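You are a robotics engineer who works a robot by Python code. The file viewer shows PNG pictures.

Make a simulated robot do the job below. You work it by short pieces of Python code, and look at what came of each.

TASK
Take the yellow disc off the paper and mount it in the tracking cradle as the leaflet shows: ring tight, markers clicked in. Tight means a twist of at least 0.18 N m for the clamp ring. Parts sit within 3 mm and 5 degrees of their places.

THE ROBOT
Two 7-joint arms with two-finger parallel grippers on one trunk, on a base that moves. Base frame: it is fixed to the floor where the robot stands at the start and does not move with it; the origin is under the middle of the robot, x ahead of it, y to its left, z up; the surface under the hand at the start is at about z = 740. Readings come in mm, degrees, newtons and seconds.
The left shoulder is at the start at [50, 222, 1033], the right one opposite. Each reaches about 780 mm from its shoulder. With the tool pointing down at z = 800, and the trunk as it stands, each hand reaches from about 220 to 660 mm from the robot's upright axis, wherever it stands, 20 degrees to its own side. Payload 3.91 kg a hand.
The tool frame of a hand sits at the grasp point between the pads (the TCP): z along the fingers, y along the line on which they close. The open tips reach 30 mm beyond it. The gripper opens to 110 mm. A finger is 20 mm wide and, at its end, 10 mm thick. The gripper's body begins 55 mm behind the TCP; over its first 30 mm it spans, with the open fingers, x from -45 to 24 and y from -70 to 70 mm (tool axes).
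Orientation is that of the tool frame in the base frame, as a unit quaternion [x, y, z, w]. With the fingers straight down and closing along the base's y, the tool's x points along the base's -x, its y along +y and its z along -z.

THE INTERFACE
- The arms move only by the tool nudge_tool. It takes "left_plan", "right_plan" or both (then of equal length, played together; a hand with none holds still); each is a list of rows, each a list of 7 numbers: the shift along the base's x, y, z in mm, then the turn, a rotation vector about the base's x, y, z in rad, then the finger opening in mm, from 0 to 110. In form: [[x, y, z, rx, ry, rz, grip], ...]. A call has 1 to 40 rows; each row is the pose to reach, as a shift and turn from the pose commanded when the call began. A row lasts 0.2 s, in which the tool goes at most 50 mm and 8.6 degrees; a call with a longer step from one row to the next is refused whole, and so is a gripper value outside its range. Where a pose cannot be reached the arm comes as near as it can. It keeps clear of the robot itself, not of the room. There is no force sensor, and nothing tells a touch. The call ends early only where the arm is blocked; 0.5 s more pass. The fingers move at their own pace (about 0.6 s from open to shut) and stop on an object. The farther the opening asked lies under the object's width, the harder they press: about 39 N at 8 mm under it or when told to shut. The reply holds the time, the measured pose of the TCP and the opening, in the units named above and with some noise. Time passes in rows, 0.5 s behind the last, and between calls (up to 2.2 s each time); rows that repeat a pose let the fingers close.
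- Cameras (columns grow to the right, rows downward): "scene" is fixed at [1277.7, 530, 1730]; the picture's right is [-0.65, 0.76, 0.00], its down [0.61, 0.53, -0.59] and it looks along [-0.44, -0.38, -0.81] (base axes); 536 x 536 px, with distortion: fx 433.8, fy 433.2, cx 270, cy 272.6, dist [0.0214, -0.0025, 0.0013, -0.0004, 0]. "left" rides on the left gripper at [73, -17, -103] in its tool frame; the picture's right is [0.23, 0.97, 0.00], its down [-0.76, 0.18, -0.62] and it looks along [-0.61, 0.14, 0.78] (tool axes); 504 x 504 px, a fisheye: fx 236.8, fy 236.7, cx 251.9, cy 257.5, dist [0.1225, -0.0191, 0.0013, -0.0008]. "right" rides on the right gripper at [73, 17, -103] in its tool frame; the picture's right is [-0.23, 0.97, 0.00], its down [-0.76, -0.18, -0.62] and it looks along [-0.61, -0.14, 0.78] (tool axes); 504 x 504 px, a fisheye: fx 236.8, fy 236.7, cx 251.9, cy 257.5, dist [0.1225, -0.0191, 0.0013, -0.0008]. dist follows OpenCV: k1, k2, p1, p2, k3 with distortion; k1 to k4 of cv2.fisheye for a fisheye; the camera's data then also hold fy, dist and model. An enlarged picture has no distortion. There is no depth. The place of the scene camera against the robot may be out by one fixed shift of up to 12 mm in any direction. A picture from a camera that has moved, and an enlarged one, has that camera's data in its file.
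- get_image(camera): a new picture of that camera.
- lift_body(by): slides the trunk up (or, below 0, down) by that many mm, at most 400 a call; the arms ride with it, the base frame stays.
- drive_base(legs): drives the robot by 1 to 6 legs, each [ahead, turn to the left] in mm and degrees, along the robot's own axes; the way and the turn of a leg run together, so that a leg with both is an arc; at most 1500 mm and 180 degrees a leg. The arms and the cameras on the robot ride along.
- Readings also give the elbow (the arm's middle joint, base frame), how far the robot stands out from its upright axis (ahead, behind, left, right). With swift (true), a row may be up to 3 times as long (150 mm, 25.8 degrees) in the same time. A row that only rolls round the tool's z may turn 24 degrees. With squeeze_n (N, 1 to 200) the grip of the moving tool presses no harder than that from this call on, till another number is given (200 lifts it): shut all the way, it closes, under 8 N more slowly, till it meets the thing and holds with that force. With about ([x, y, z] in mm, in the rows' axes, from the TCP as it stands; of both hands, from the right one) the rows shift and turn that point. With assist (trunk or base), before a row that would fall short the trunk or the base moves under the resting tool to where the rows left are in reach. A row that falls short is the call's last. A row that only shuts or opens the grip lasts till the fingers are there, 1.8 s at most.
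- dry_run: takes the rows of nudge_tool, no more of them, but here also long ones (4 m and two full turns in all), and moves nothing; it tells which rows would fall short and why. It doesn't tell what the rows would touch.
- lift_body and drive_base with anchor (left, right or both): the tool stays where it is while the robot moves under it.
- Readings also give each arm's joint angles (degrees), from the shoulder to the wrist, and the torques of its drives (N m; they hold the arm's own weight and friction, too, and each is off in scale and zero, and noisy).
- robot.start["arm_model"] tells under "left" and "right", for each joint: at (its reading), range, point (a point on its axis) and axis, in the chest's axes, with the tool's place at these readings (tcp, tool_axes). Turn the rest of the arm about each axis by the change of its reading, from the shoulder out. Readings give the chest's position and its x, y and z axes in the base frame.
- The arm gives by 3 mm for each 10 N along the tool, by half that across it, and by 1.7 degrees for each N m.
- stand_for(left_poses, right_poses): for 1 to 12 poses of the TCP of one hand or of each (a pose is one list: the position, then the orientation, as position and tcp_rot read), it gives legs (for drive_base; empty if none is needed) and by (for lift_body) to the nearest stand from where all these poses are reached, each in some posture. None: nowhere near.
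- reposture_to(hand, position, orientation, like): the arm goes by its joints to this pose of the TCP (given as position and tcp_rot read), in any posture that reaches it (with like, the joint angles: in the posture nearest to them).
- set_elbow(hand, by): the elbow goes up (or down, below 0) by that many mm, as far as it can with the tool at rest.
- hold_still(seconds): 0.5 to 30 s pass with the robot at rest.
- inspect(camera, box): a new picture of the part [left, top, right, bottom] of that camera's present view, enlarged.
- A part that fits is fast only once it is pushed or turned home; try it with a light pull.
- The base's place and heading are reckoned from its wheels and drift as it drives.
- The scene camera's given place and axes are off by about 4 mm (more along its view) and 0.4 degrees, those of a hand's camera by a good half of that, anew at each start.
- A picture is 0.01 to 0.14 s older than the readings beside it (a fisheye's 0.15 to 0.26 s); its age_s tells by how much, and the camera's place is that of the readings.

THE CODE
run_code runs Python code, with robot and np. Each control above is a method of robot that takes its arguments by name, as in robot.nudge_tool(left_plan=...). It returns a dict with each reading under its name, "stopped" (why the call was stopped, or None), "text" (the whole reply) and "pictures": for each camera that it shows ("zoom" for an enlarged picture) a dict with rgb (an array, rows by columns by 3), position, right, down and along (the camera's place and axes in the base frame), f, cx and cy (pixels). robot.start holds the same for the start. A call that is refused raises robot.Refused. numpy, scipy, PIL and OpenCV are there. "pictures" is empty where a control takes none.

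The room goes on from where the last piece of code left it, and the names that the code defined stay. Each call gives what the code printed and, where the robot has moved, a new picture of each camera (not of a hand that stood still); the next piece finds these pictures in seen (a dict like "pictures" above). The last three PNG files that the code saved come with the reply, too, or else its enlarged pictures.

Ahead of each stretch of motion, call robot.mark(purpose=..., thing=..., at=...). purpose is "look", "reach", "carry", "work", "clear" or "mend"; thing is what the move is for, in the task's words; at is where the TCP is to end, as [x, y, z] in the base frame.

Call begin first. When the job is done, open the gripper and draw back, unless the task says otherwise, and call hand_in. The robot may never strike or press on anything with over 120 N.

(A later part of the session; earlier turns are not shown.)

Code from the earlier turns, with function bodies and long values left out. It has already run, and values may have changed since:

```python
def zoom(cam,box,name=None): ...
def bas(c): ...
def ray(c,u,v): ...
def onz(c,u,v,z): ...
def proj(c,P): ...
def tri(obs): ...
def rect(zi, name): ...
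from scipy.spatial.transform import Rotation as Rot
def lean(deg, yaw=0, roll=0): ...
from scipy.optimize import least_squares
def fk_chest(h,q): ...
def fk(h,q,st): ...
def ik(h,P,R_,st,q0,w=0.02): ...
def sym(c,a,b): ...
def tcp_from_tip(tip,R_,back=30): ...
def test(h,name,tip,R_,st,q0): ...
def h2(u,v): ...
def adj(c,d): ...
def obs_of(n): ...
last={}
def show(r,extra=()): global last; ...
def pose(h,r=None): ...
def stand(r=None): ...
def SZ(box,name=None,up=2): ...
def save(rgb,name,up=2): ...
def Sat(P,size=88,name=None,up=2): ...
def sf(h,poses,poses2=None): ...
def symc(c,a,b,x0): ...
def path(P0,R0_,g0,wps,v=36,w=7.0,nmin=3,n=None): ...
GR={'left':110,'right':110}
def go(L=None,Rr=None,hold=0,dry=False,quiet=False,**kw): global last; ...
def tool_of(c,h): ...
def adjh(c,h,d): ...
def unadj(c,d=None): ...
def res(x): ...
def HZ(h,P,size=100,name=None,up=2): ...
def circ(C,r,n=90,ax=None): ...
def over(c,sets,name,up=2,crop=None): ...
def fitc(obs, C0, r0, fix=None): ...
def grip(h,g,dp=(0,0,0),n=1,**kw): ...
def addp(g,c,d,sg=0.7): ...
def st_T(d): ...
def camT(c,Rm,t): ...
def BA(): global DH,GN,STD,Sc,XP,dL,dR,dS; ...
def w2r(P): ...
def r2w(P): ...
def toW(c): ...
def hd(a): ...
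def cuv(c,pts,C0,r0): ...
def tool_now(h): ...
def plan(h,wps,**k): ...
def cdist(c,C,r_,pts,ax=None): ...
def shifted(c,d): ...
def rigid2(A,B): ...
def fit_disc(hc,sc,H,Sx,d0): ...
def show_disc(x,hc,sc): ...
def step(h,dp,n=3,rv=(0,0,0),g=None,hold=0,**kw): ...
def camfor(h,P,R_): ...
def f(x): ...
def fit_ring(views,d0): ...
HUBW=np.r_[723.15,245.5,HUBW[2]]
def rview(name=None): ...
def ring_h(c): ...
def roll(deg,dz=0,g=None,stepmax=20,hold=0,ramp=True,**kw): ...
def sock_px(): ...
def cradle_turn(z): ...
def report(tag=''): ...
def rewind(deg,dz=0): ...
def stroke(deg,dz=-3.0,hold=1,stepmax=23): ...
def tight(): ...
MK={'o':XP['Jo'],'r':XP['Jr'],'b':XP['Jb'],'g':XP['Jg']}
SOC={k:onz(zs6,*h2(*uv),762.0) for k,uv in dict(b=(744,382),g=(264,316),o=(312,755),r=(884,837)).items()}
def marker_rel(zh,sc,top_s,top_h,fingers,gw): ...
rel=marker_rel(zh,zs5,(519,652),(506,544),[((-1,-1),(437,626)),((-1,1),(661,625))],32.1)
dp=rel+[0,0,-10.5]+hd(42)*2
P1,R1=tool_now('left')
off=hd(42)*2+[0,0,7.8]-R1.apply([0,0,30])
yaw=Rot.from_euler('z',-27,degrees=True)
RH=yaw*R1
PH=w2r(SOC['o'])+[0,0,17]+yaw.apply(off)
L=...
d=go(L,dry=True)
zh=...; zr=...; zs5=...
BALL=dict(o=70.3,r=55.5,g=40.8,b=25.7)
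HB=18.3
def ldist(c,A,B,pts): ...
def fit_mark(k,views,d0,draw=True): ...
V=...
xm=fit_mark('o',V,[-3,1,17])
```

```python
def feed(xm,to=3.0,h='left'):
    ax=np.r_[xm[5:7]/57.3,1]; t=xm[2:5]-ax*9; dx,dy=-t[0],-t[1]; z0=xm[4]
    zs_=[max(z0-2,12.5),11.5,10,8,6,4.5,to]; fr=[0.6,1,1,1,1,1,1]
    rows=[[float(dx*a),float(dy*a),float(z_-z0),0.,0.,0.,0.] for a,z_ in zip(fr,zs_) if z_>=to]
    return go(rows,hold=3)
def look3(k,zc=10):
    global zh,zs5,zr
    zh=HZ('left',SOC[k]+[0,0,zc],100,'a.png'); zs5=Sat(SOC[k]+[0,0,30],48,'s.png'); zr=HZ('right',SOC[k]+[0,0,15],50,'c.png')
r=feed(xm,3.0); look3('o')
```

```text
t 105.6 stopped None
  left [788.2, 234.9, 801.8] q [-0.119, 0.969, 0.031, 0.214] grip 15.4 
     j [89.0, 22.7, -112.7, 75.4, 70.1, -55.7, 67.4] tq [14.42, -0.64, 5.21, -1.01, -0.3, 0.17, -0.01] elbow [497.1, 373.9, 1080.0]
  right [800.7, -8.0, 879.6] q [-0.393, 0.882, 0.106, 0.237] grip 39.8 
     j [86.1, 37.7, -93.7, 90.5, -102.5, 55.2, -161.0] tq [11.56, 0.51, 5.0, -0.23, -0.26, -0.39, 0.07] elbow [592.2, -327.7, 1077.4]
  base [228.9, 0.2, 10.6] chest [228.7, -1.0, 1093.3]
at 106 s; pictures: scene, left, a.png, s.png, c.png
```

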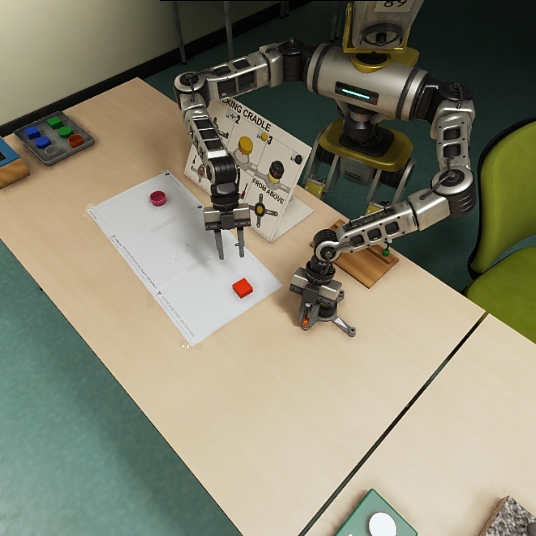

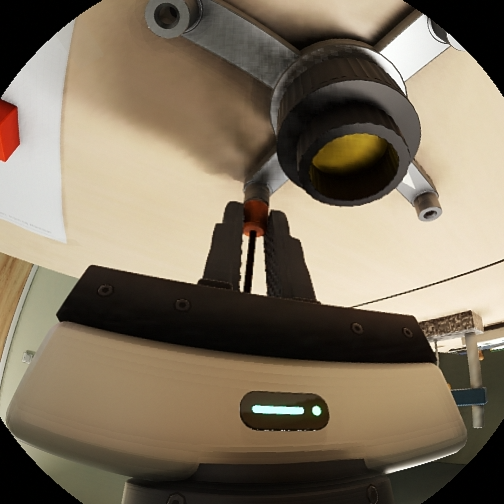

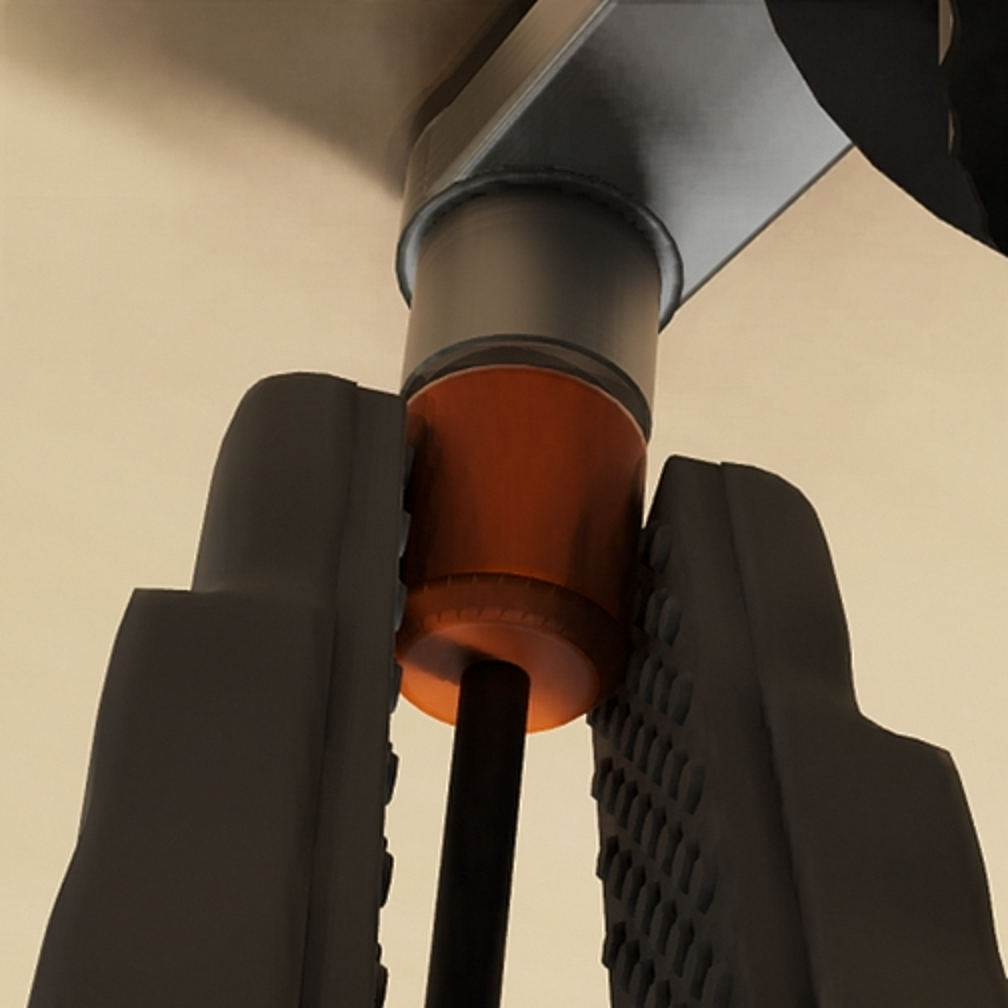

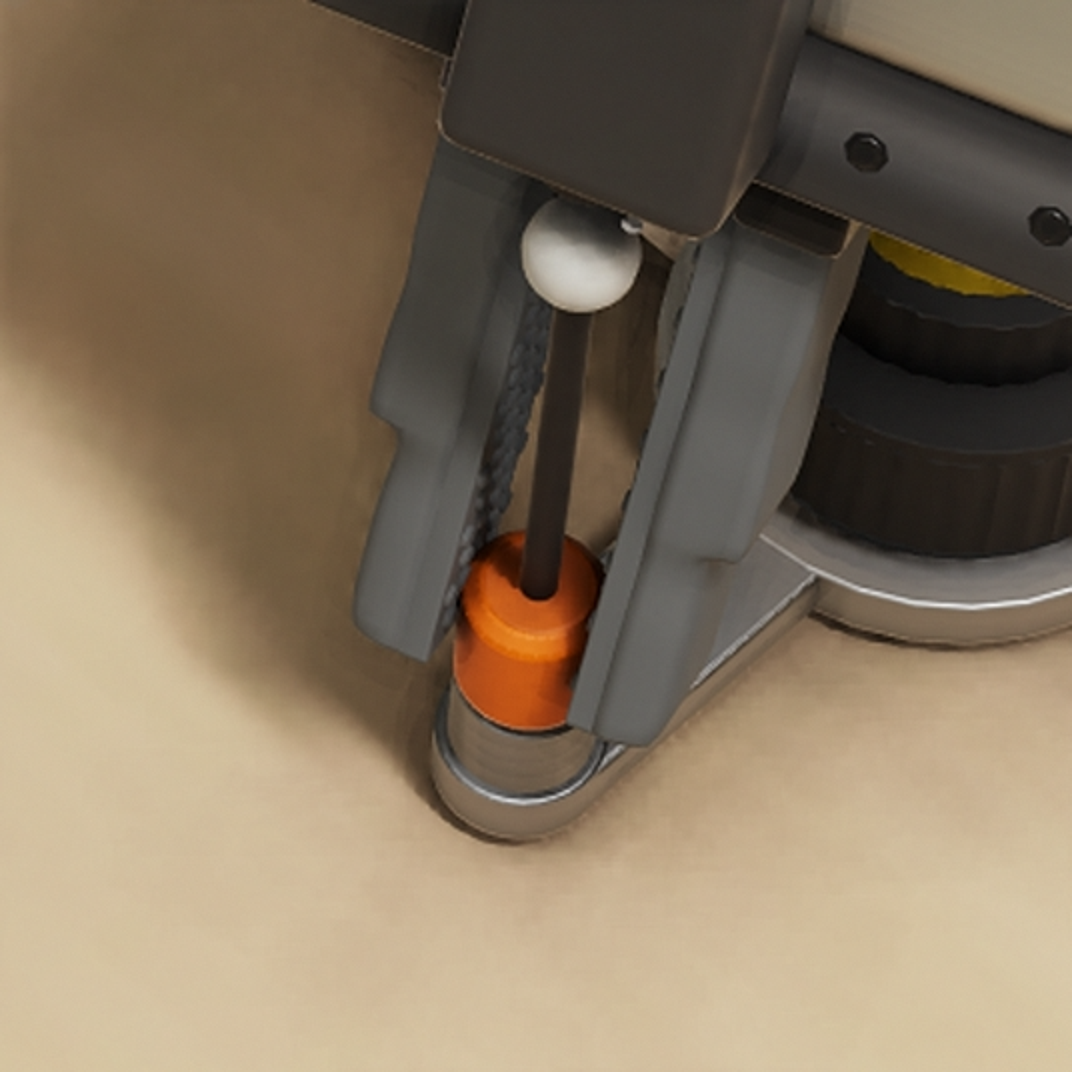

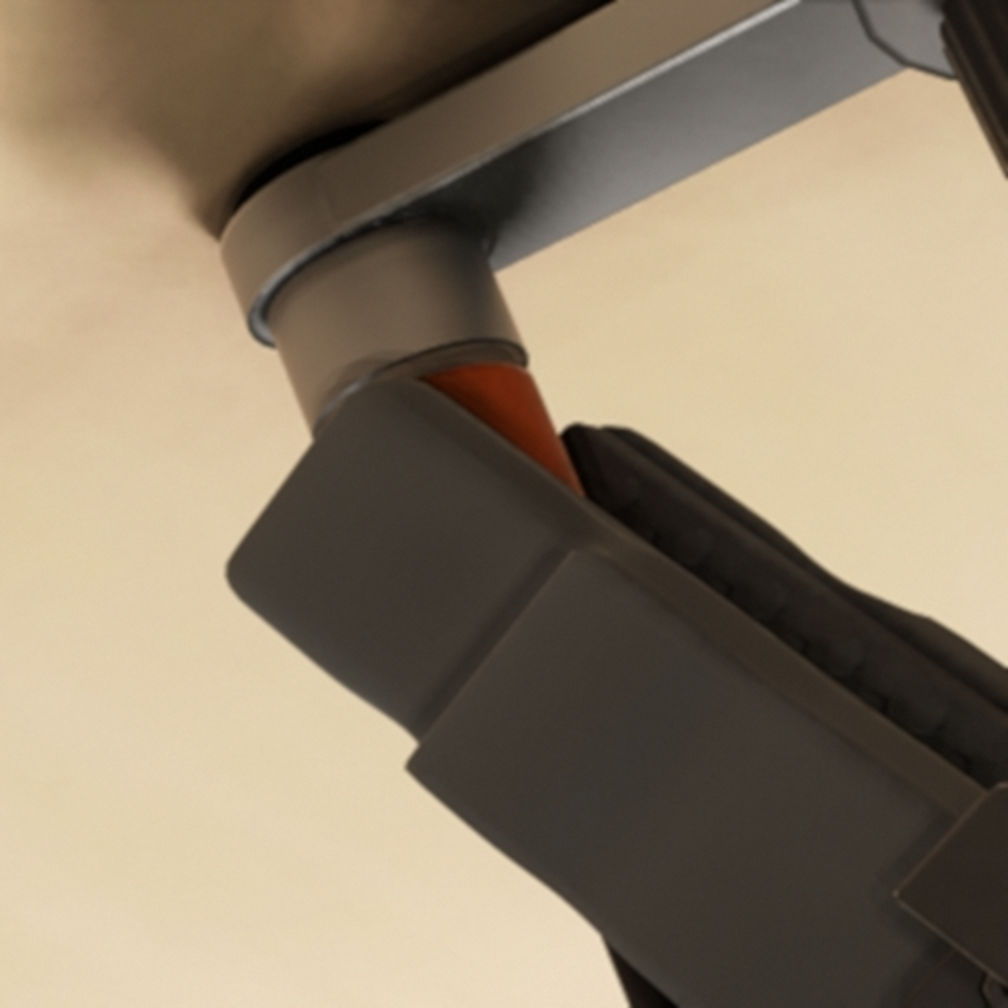

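```python
robot.mark(purpose='work',thing='orange marker',at=[788,235,799])
def Jv(h='left'):
    q=np.array(last[h+'_joint angles']); st=stand(); p0=fk(h,q,st)[0]; J=np.zeros((3,7))
    for i in range(7):
        dq=q.copy(); dq[i]+=0.01; J[:,i]=(fk(h,dq,st)[0]-p0)/np.radians(0.01)/1000
    return J
tq_free=np.array(last['left_joint torques'])
def force():
    dt=np.array(last['left_joint torques'])-tq_free; J=Jv(); return dt[:4]@J[2,:4]/(J[2,:4]@J[2,:4]), dt
r=step('left',(0,0,-8),n=5,hold=2); print(force()); look3('o')
```

```text
t 107.1 stopped None
  left [787.1, 233.3, 798.3] q [-0.119, 0.969, 0.03, 0.215] grip 15.4 
     j [88.5, 22.6, -112.6, 75.0, 69.8, -55.5, 67.4] tq [10.34, -0.37, 2.94, -0.97, -0.16, 0.51, 0.03] elbow [498.4, 373.0, 1080.4]
  right [799.9, -8.1, 880.2] q [-0.394, 0.882, 0.107, 0.236] grip 39.8 
     j [86.0, 37.7, -93.7, 90.5, -102.5, 55.2, -161.0] tq [11.47, 0.42, 5.07, -0.22, -0.23, -0.33, 0.04] elbow [592.3, -325.3, 1073.9]
  base [228.9, 0.2, 10.6] chest [227.6, -0.7, 1094.1]
(np.float64(-7.5081351474714895), array([-4.08,  0.27, -2.27,  0.04,  0.14,  0.34,  0.04]))
at 107 s; pictures: scene, a.png, s.png, c.png
```

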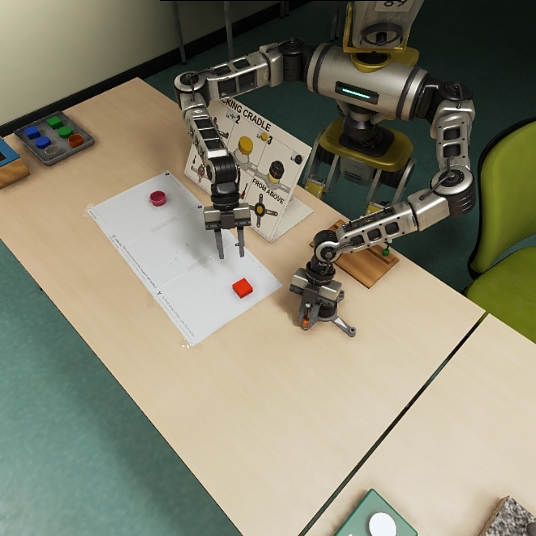

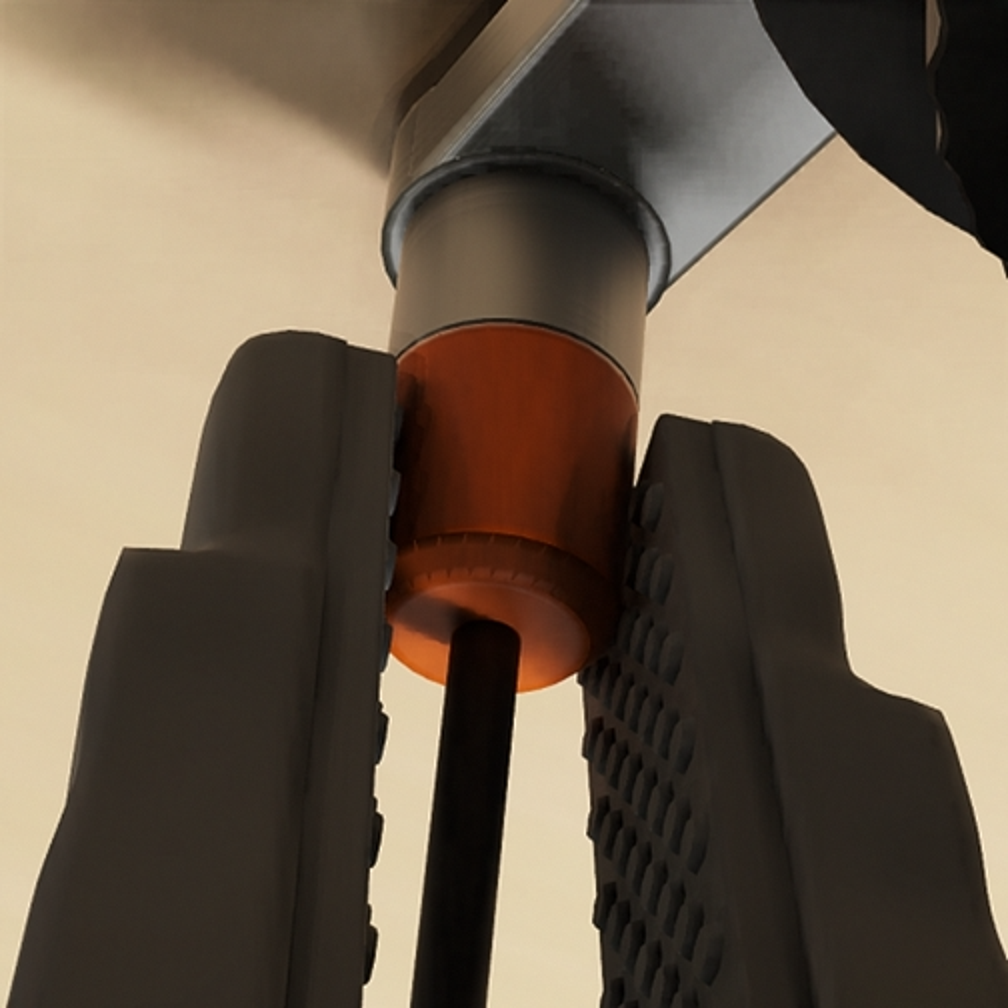

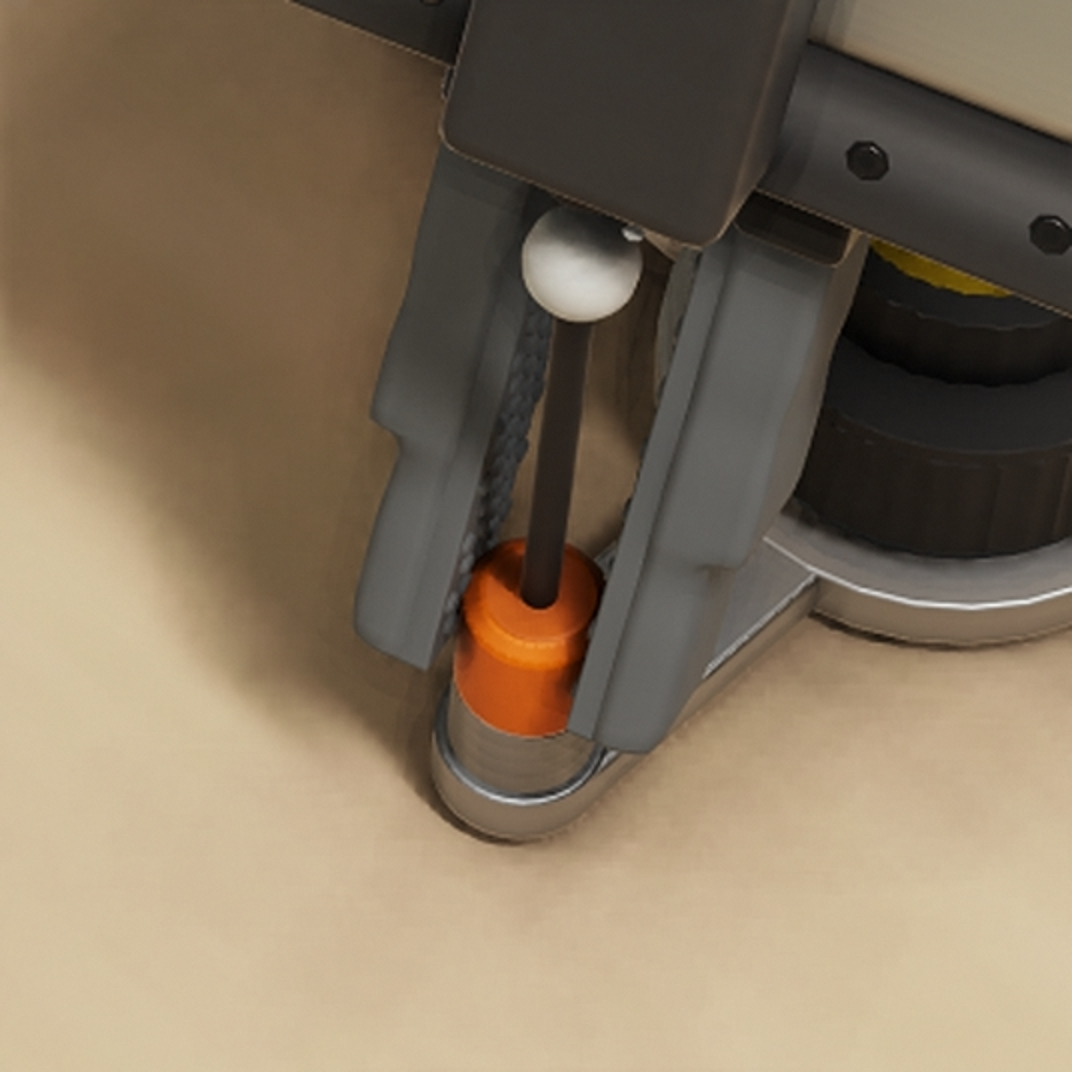

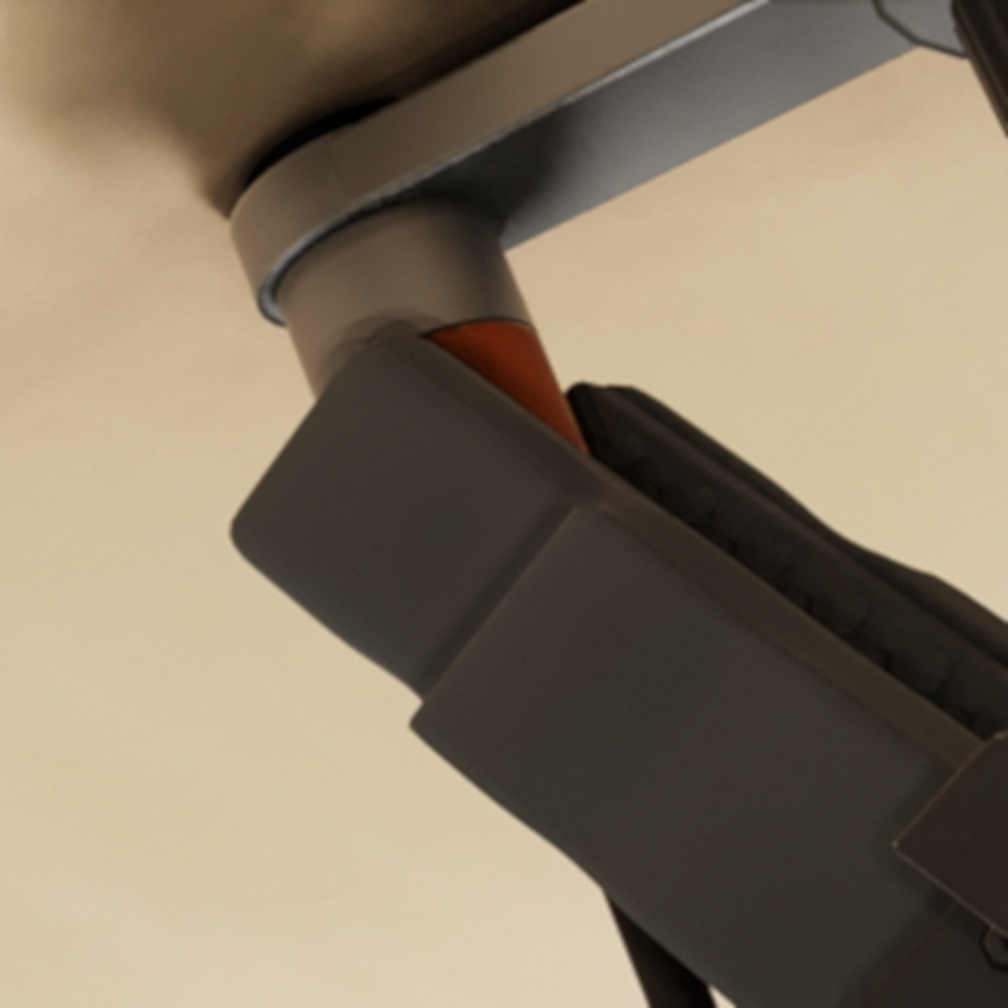

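```python
r=step('left',(0,0,8.5),n=4,hold=2); print(force()); look3('o')
```

```text
t 108.4 stopped None
  left [787.1, 233.5, 798.4] q [-0.12, 0.969, 0.03, 0.213] grip 15.4 
     j [88.6, 22.8, -112.4, 75.4, 69.7, -55.7, 67.4] tq [16.23, -0.38, 6.36, -1.37, -0.58, 0.22, -0.02] elbow [493.6, 377.3, 1079.8]
  right [799.9, -9.0, 880.2] q [-0.393, 0.882, 0.107, 0.237] grip 39.8 
     j [86.1, 37.7, -93.7, 90.5, -102.5, 55.2, -161.0] tq [11.66, 0.44, 4.92, -0.22, -0.29, -0.39, 0.07] elbow [593.6, -330.1, 1079.8]
  base [228.9, 0.2, 10.6] chest [229.1, -0.4, 1093.0]
(np.float64(3.491260164233146), array([ 1.81,  0.26,  1.15, -0.36, -0.28,  0.05, -0.01]))
at 108 s; pictures: scene, a.png, s.png, c.png
```

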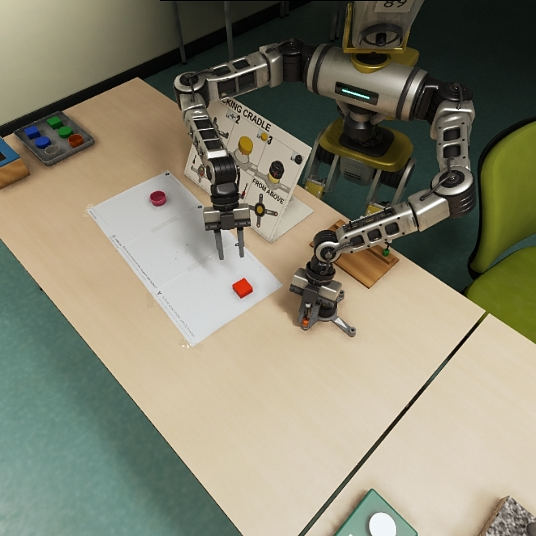

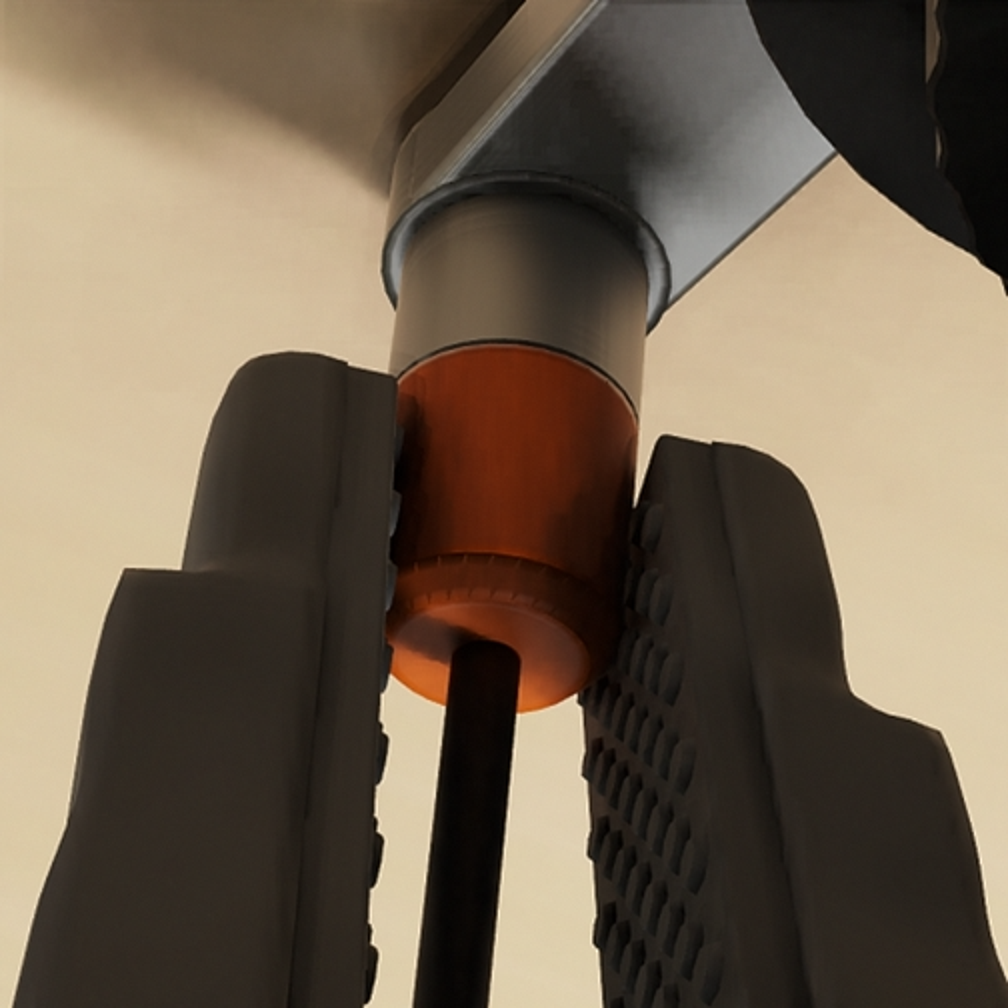

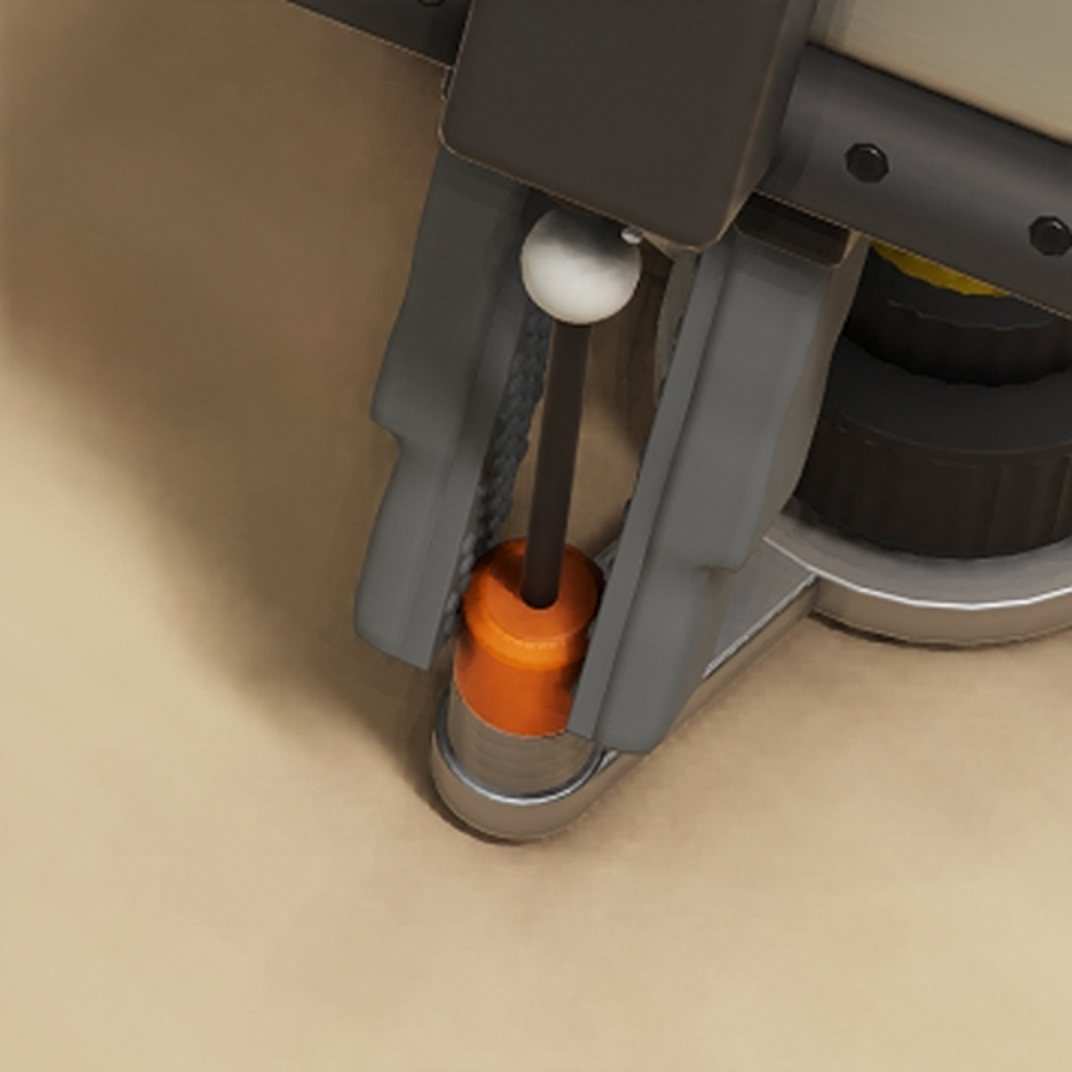

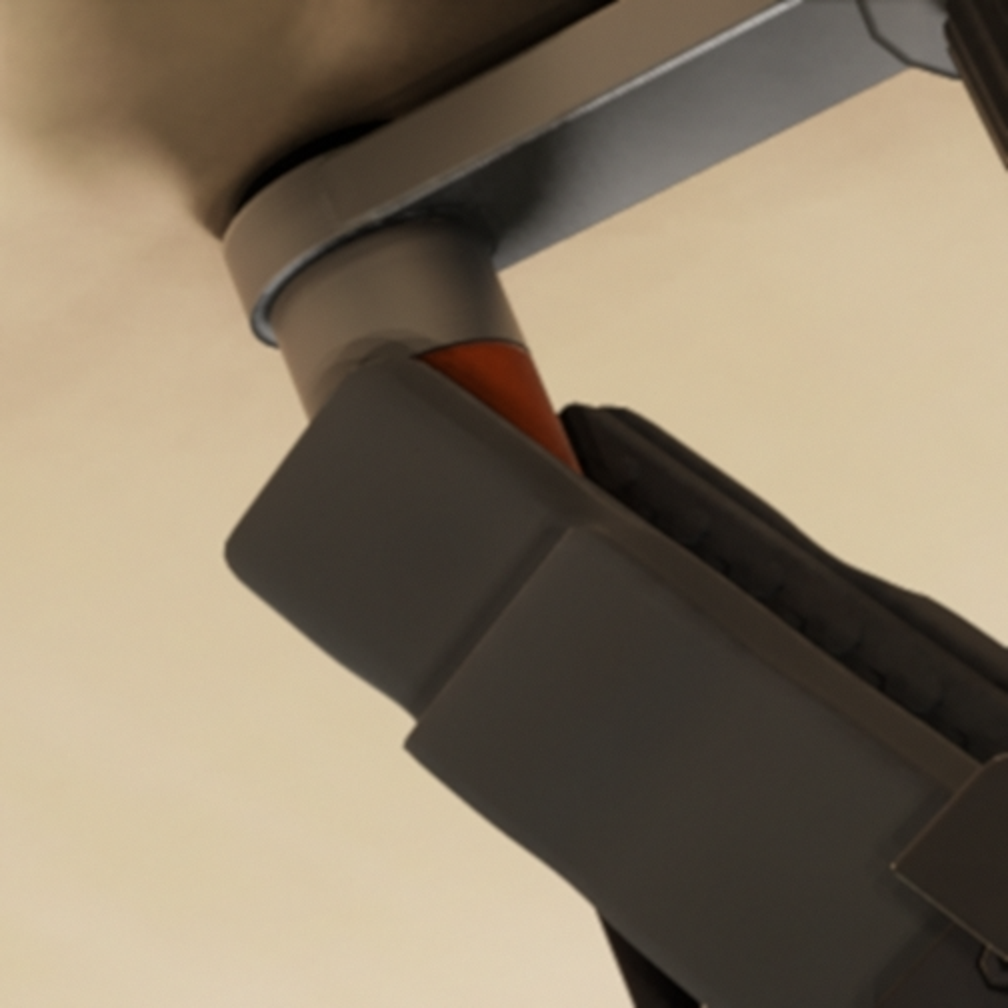

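```python
a0=zs5['rgb'].copy()
r=step('left',(0,0,2.5),n=2,hold=3); print(force()); look3('o')
save(np.hstack([a0[250:450,190:340],zs5['rgb'][250:450,190:340]]),'s.png',3)
```

```text
t 109.5 stopped None
  left [786.9, 234.6, 801.2] q [-0.12, 0.969, 0.03, 0.213] grip 15.4 
     j [89.0, 23.1, -112.2, 75.8, 69.8, -56.0, 67.4] tq [17.73, -0.68, 6.91, -1.58, -0.82, 0.48, -0.05] elbow [495.6, 375.4, 1082.2]
  right [799.8, -8.9, 880.0] q [-0.393, 0.882, 0.107, 0.237] grip 39.8 
     j [86.1, 37.7, -93.7, 90.5, -102.5, 55.2, -161.0] tq [11.54, 0.33, 4.92, -0.16, -0.28, -0.36, 0.06] elbow [593.6, -330.1, 1079.8]
  base [228.9, 0.2, 10.6] chest [229.0, -0.3, 1093.0]
(np.float64(6.0506693338060495), array([ 3.31, -0.04,  1.7 , -0.57, -0.52,  0.31, -0.04]))
at 110 s; pictures: scene, left, a.png, c.png, s.png
```

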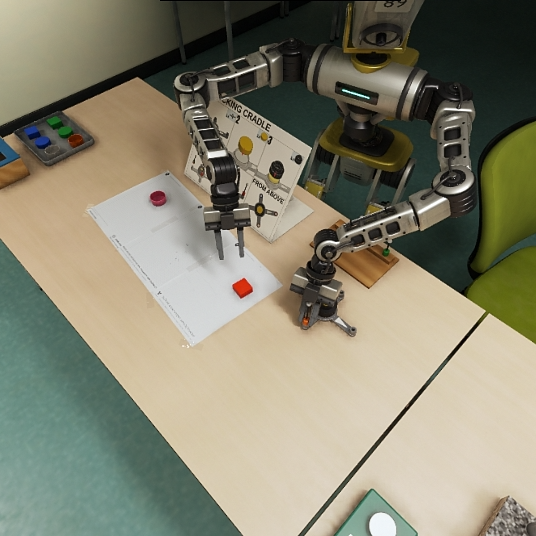

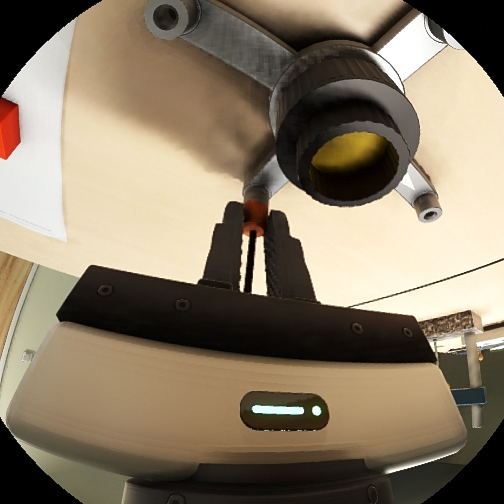

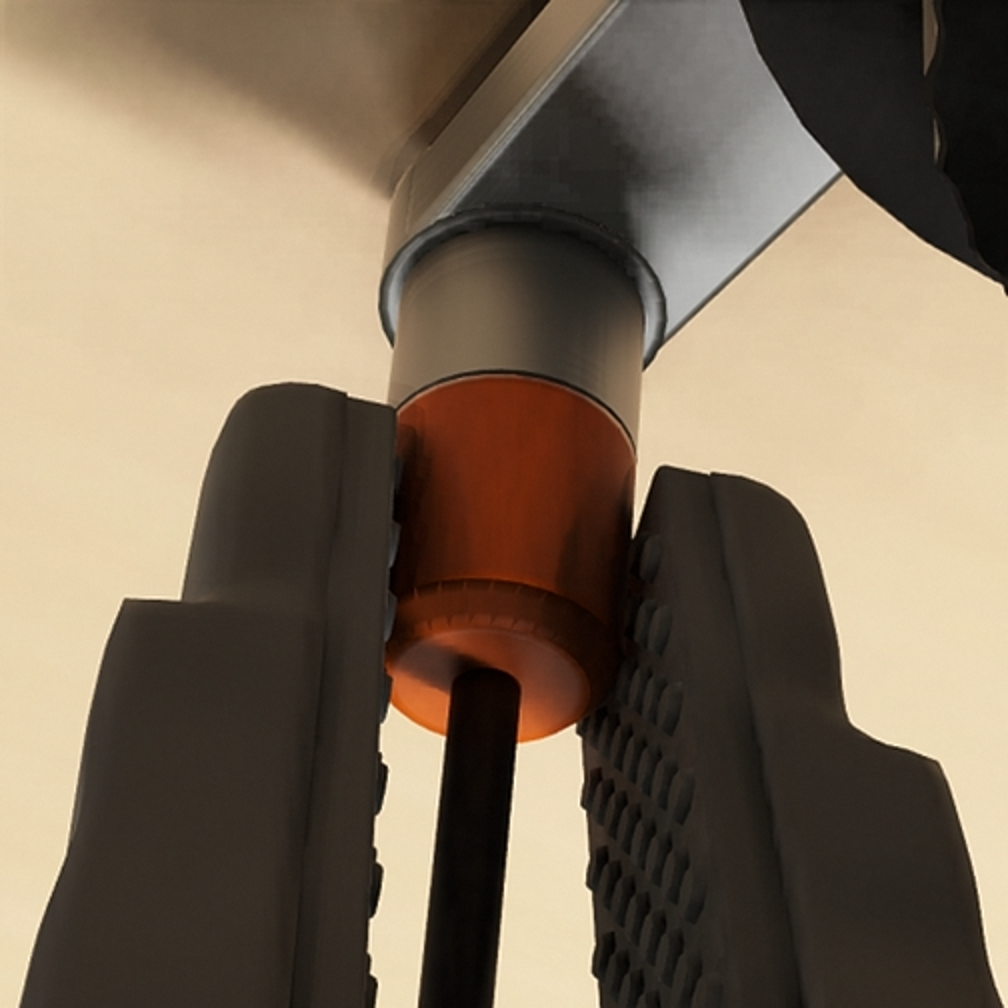

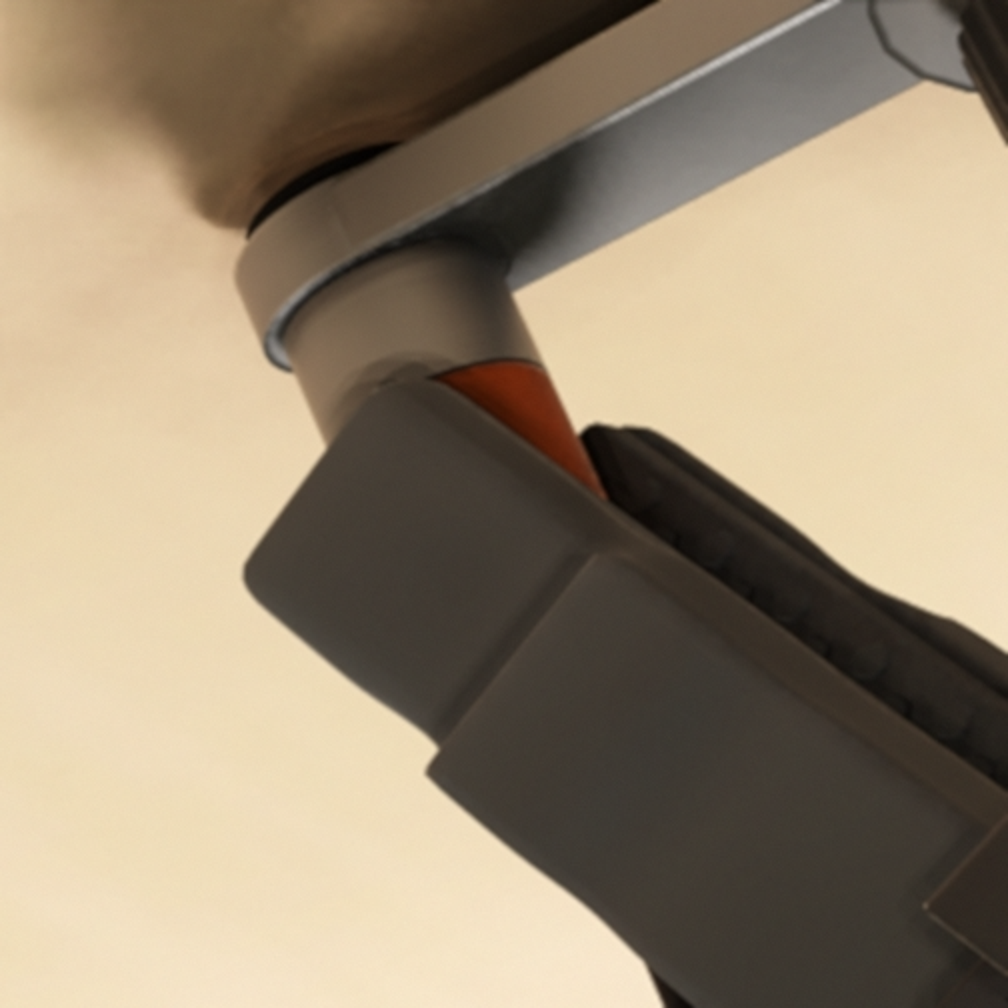

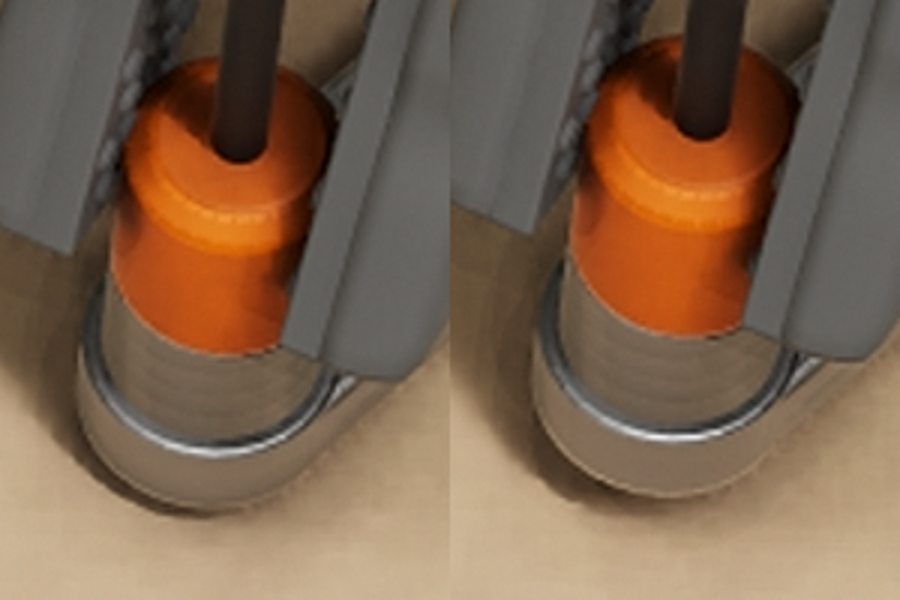

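```python
def to_marker(k,first,yaw=0):
    """set down, open, leave along 'first' waypoints, come in astride the next marker"""
    P1,R1=tool_now('left'); Rm_=lean(0,yaw); pre=w2r(MK[k])+[0,0,14+30]
    head=[[0,0,-2.5,0,0,0,0.],[0,0,-4.5,0,0,0,0.],[0,0,-4.5,0,0,0,32.]]
    Pc=P1+[0,0,3.0]   # the aim stands about 3 mm over the held tool
    rows=path(Pc+[0,0,-4.5],R1,32,[(P1+d,R_,32) for d,R_ in first(R1)]+[(pre+hd(yaw)*75+[0,0,42],Rm_,32),(pre+hd(yaw)*20+[0,0,14],Rm_,32),(pre,Rm_,32)],v=38)
    rows=[list(np.array(r_)+[0,0,-4.5,0,0,0,0]) for r_ in rows]
    L=[[float(a) for a in r_] for r_ in head+rows]
    d=go(L+[list(np.array(L[-1])-[0,0,25,0,0,0,0])],dry=True); print(len(L)); return L,('every row' in d['text']),pre
L,ok,pre=to_marker('r',lambda R1:[(np.array([-8,-2,30]),R1),(np.array([-70,-18,72]),lean(18,12))])
print(np.round(np.array(L)[:,:3]+tool_now('left')[0]).tolist())
if ok:
    robot.mark(purpose='clear',thing='orange marker',at=[720,215,870])
    r=go(L[:3],quiet=True)
    robot.mark(purpose='reach',thing='red marker',at=(pre-[0,0,24.5]).tolist())
    r=go([list(np.array(r_)-[0,0,-4.5,0,0,0,0]) for r_ in L[3:]],hold=2)
    zh=HZ('left',MK['r'],150,'a.png'); zs5=Sat(MK['r']+[0,0,20],56,'c.png'); zs6=Sat(HUBW+[0,0,15],96,'s.png')
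```

```text
DRY every row is in reach
16
[[788.0, 235.0, 798.0], [788.0, 235.0, 796.0], [788.0, 235.0, 796.0], [786.0, 234.0, 808.0], [779.0, 233.0, 829.0], [755.0, 226.0, 854.0], [723.0, 218.0, 869.0], [691.0, 209.0, 869.0], [658.0, 198.0, 869.0], [624.0, 187.0, 868.0], [589.0, 178.0, 866.0], [555.0, 172.0, 864.0], [523.0, 172.0, 859.0], [492.0, 172.0, 840.0], [473.0, 172.0, 828.0], [464.0, 172.0, 821.0]]
t 113.6 stopped None
  left [463.9, 170.4, 823.7] q [0.002, 1.0, 0.0, -0.003] grip 32.4 
     j [95.1, 39.3, -116.1, 137.7, 75.6, -71.9, 88.9] tq [9.25, -0.08, 4.21, 0.52, 0.12, 0.05, -0.05] elbow [441.4, 443.2, 1105.3]
  right [799.6, -9.1, 879.9] q [-0.393, 0.882, 0.107, 0.237] grip 39.8 
     j [86.2, 37.6, -94.3, 90.4, -102.4, 54.7, -160.9] tq [11.9, 0.24, 5.1, -0.03, -0.26, -0.34, 0.06] elbow [593.8, -327.8, 1078.6]
  base [228.9, 0.2, 10.6] chest [228.8, -0.8, 1095.3]
at 114 s; pictures: scene, left, a.png, c.png, s.png
```

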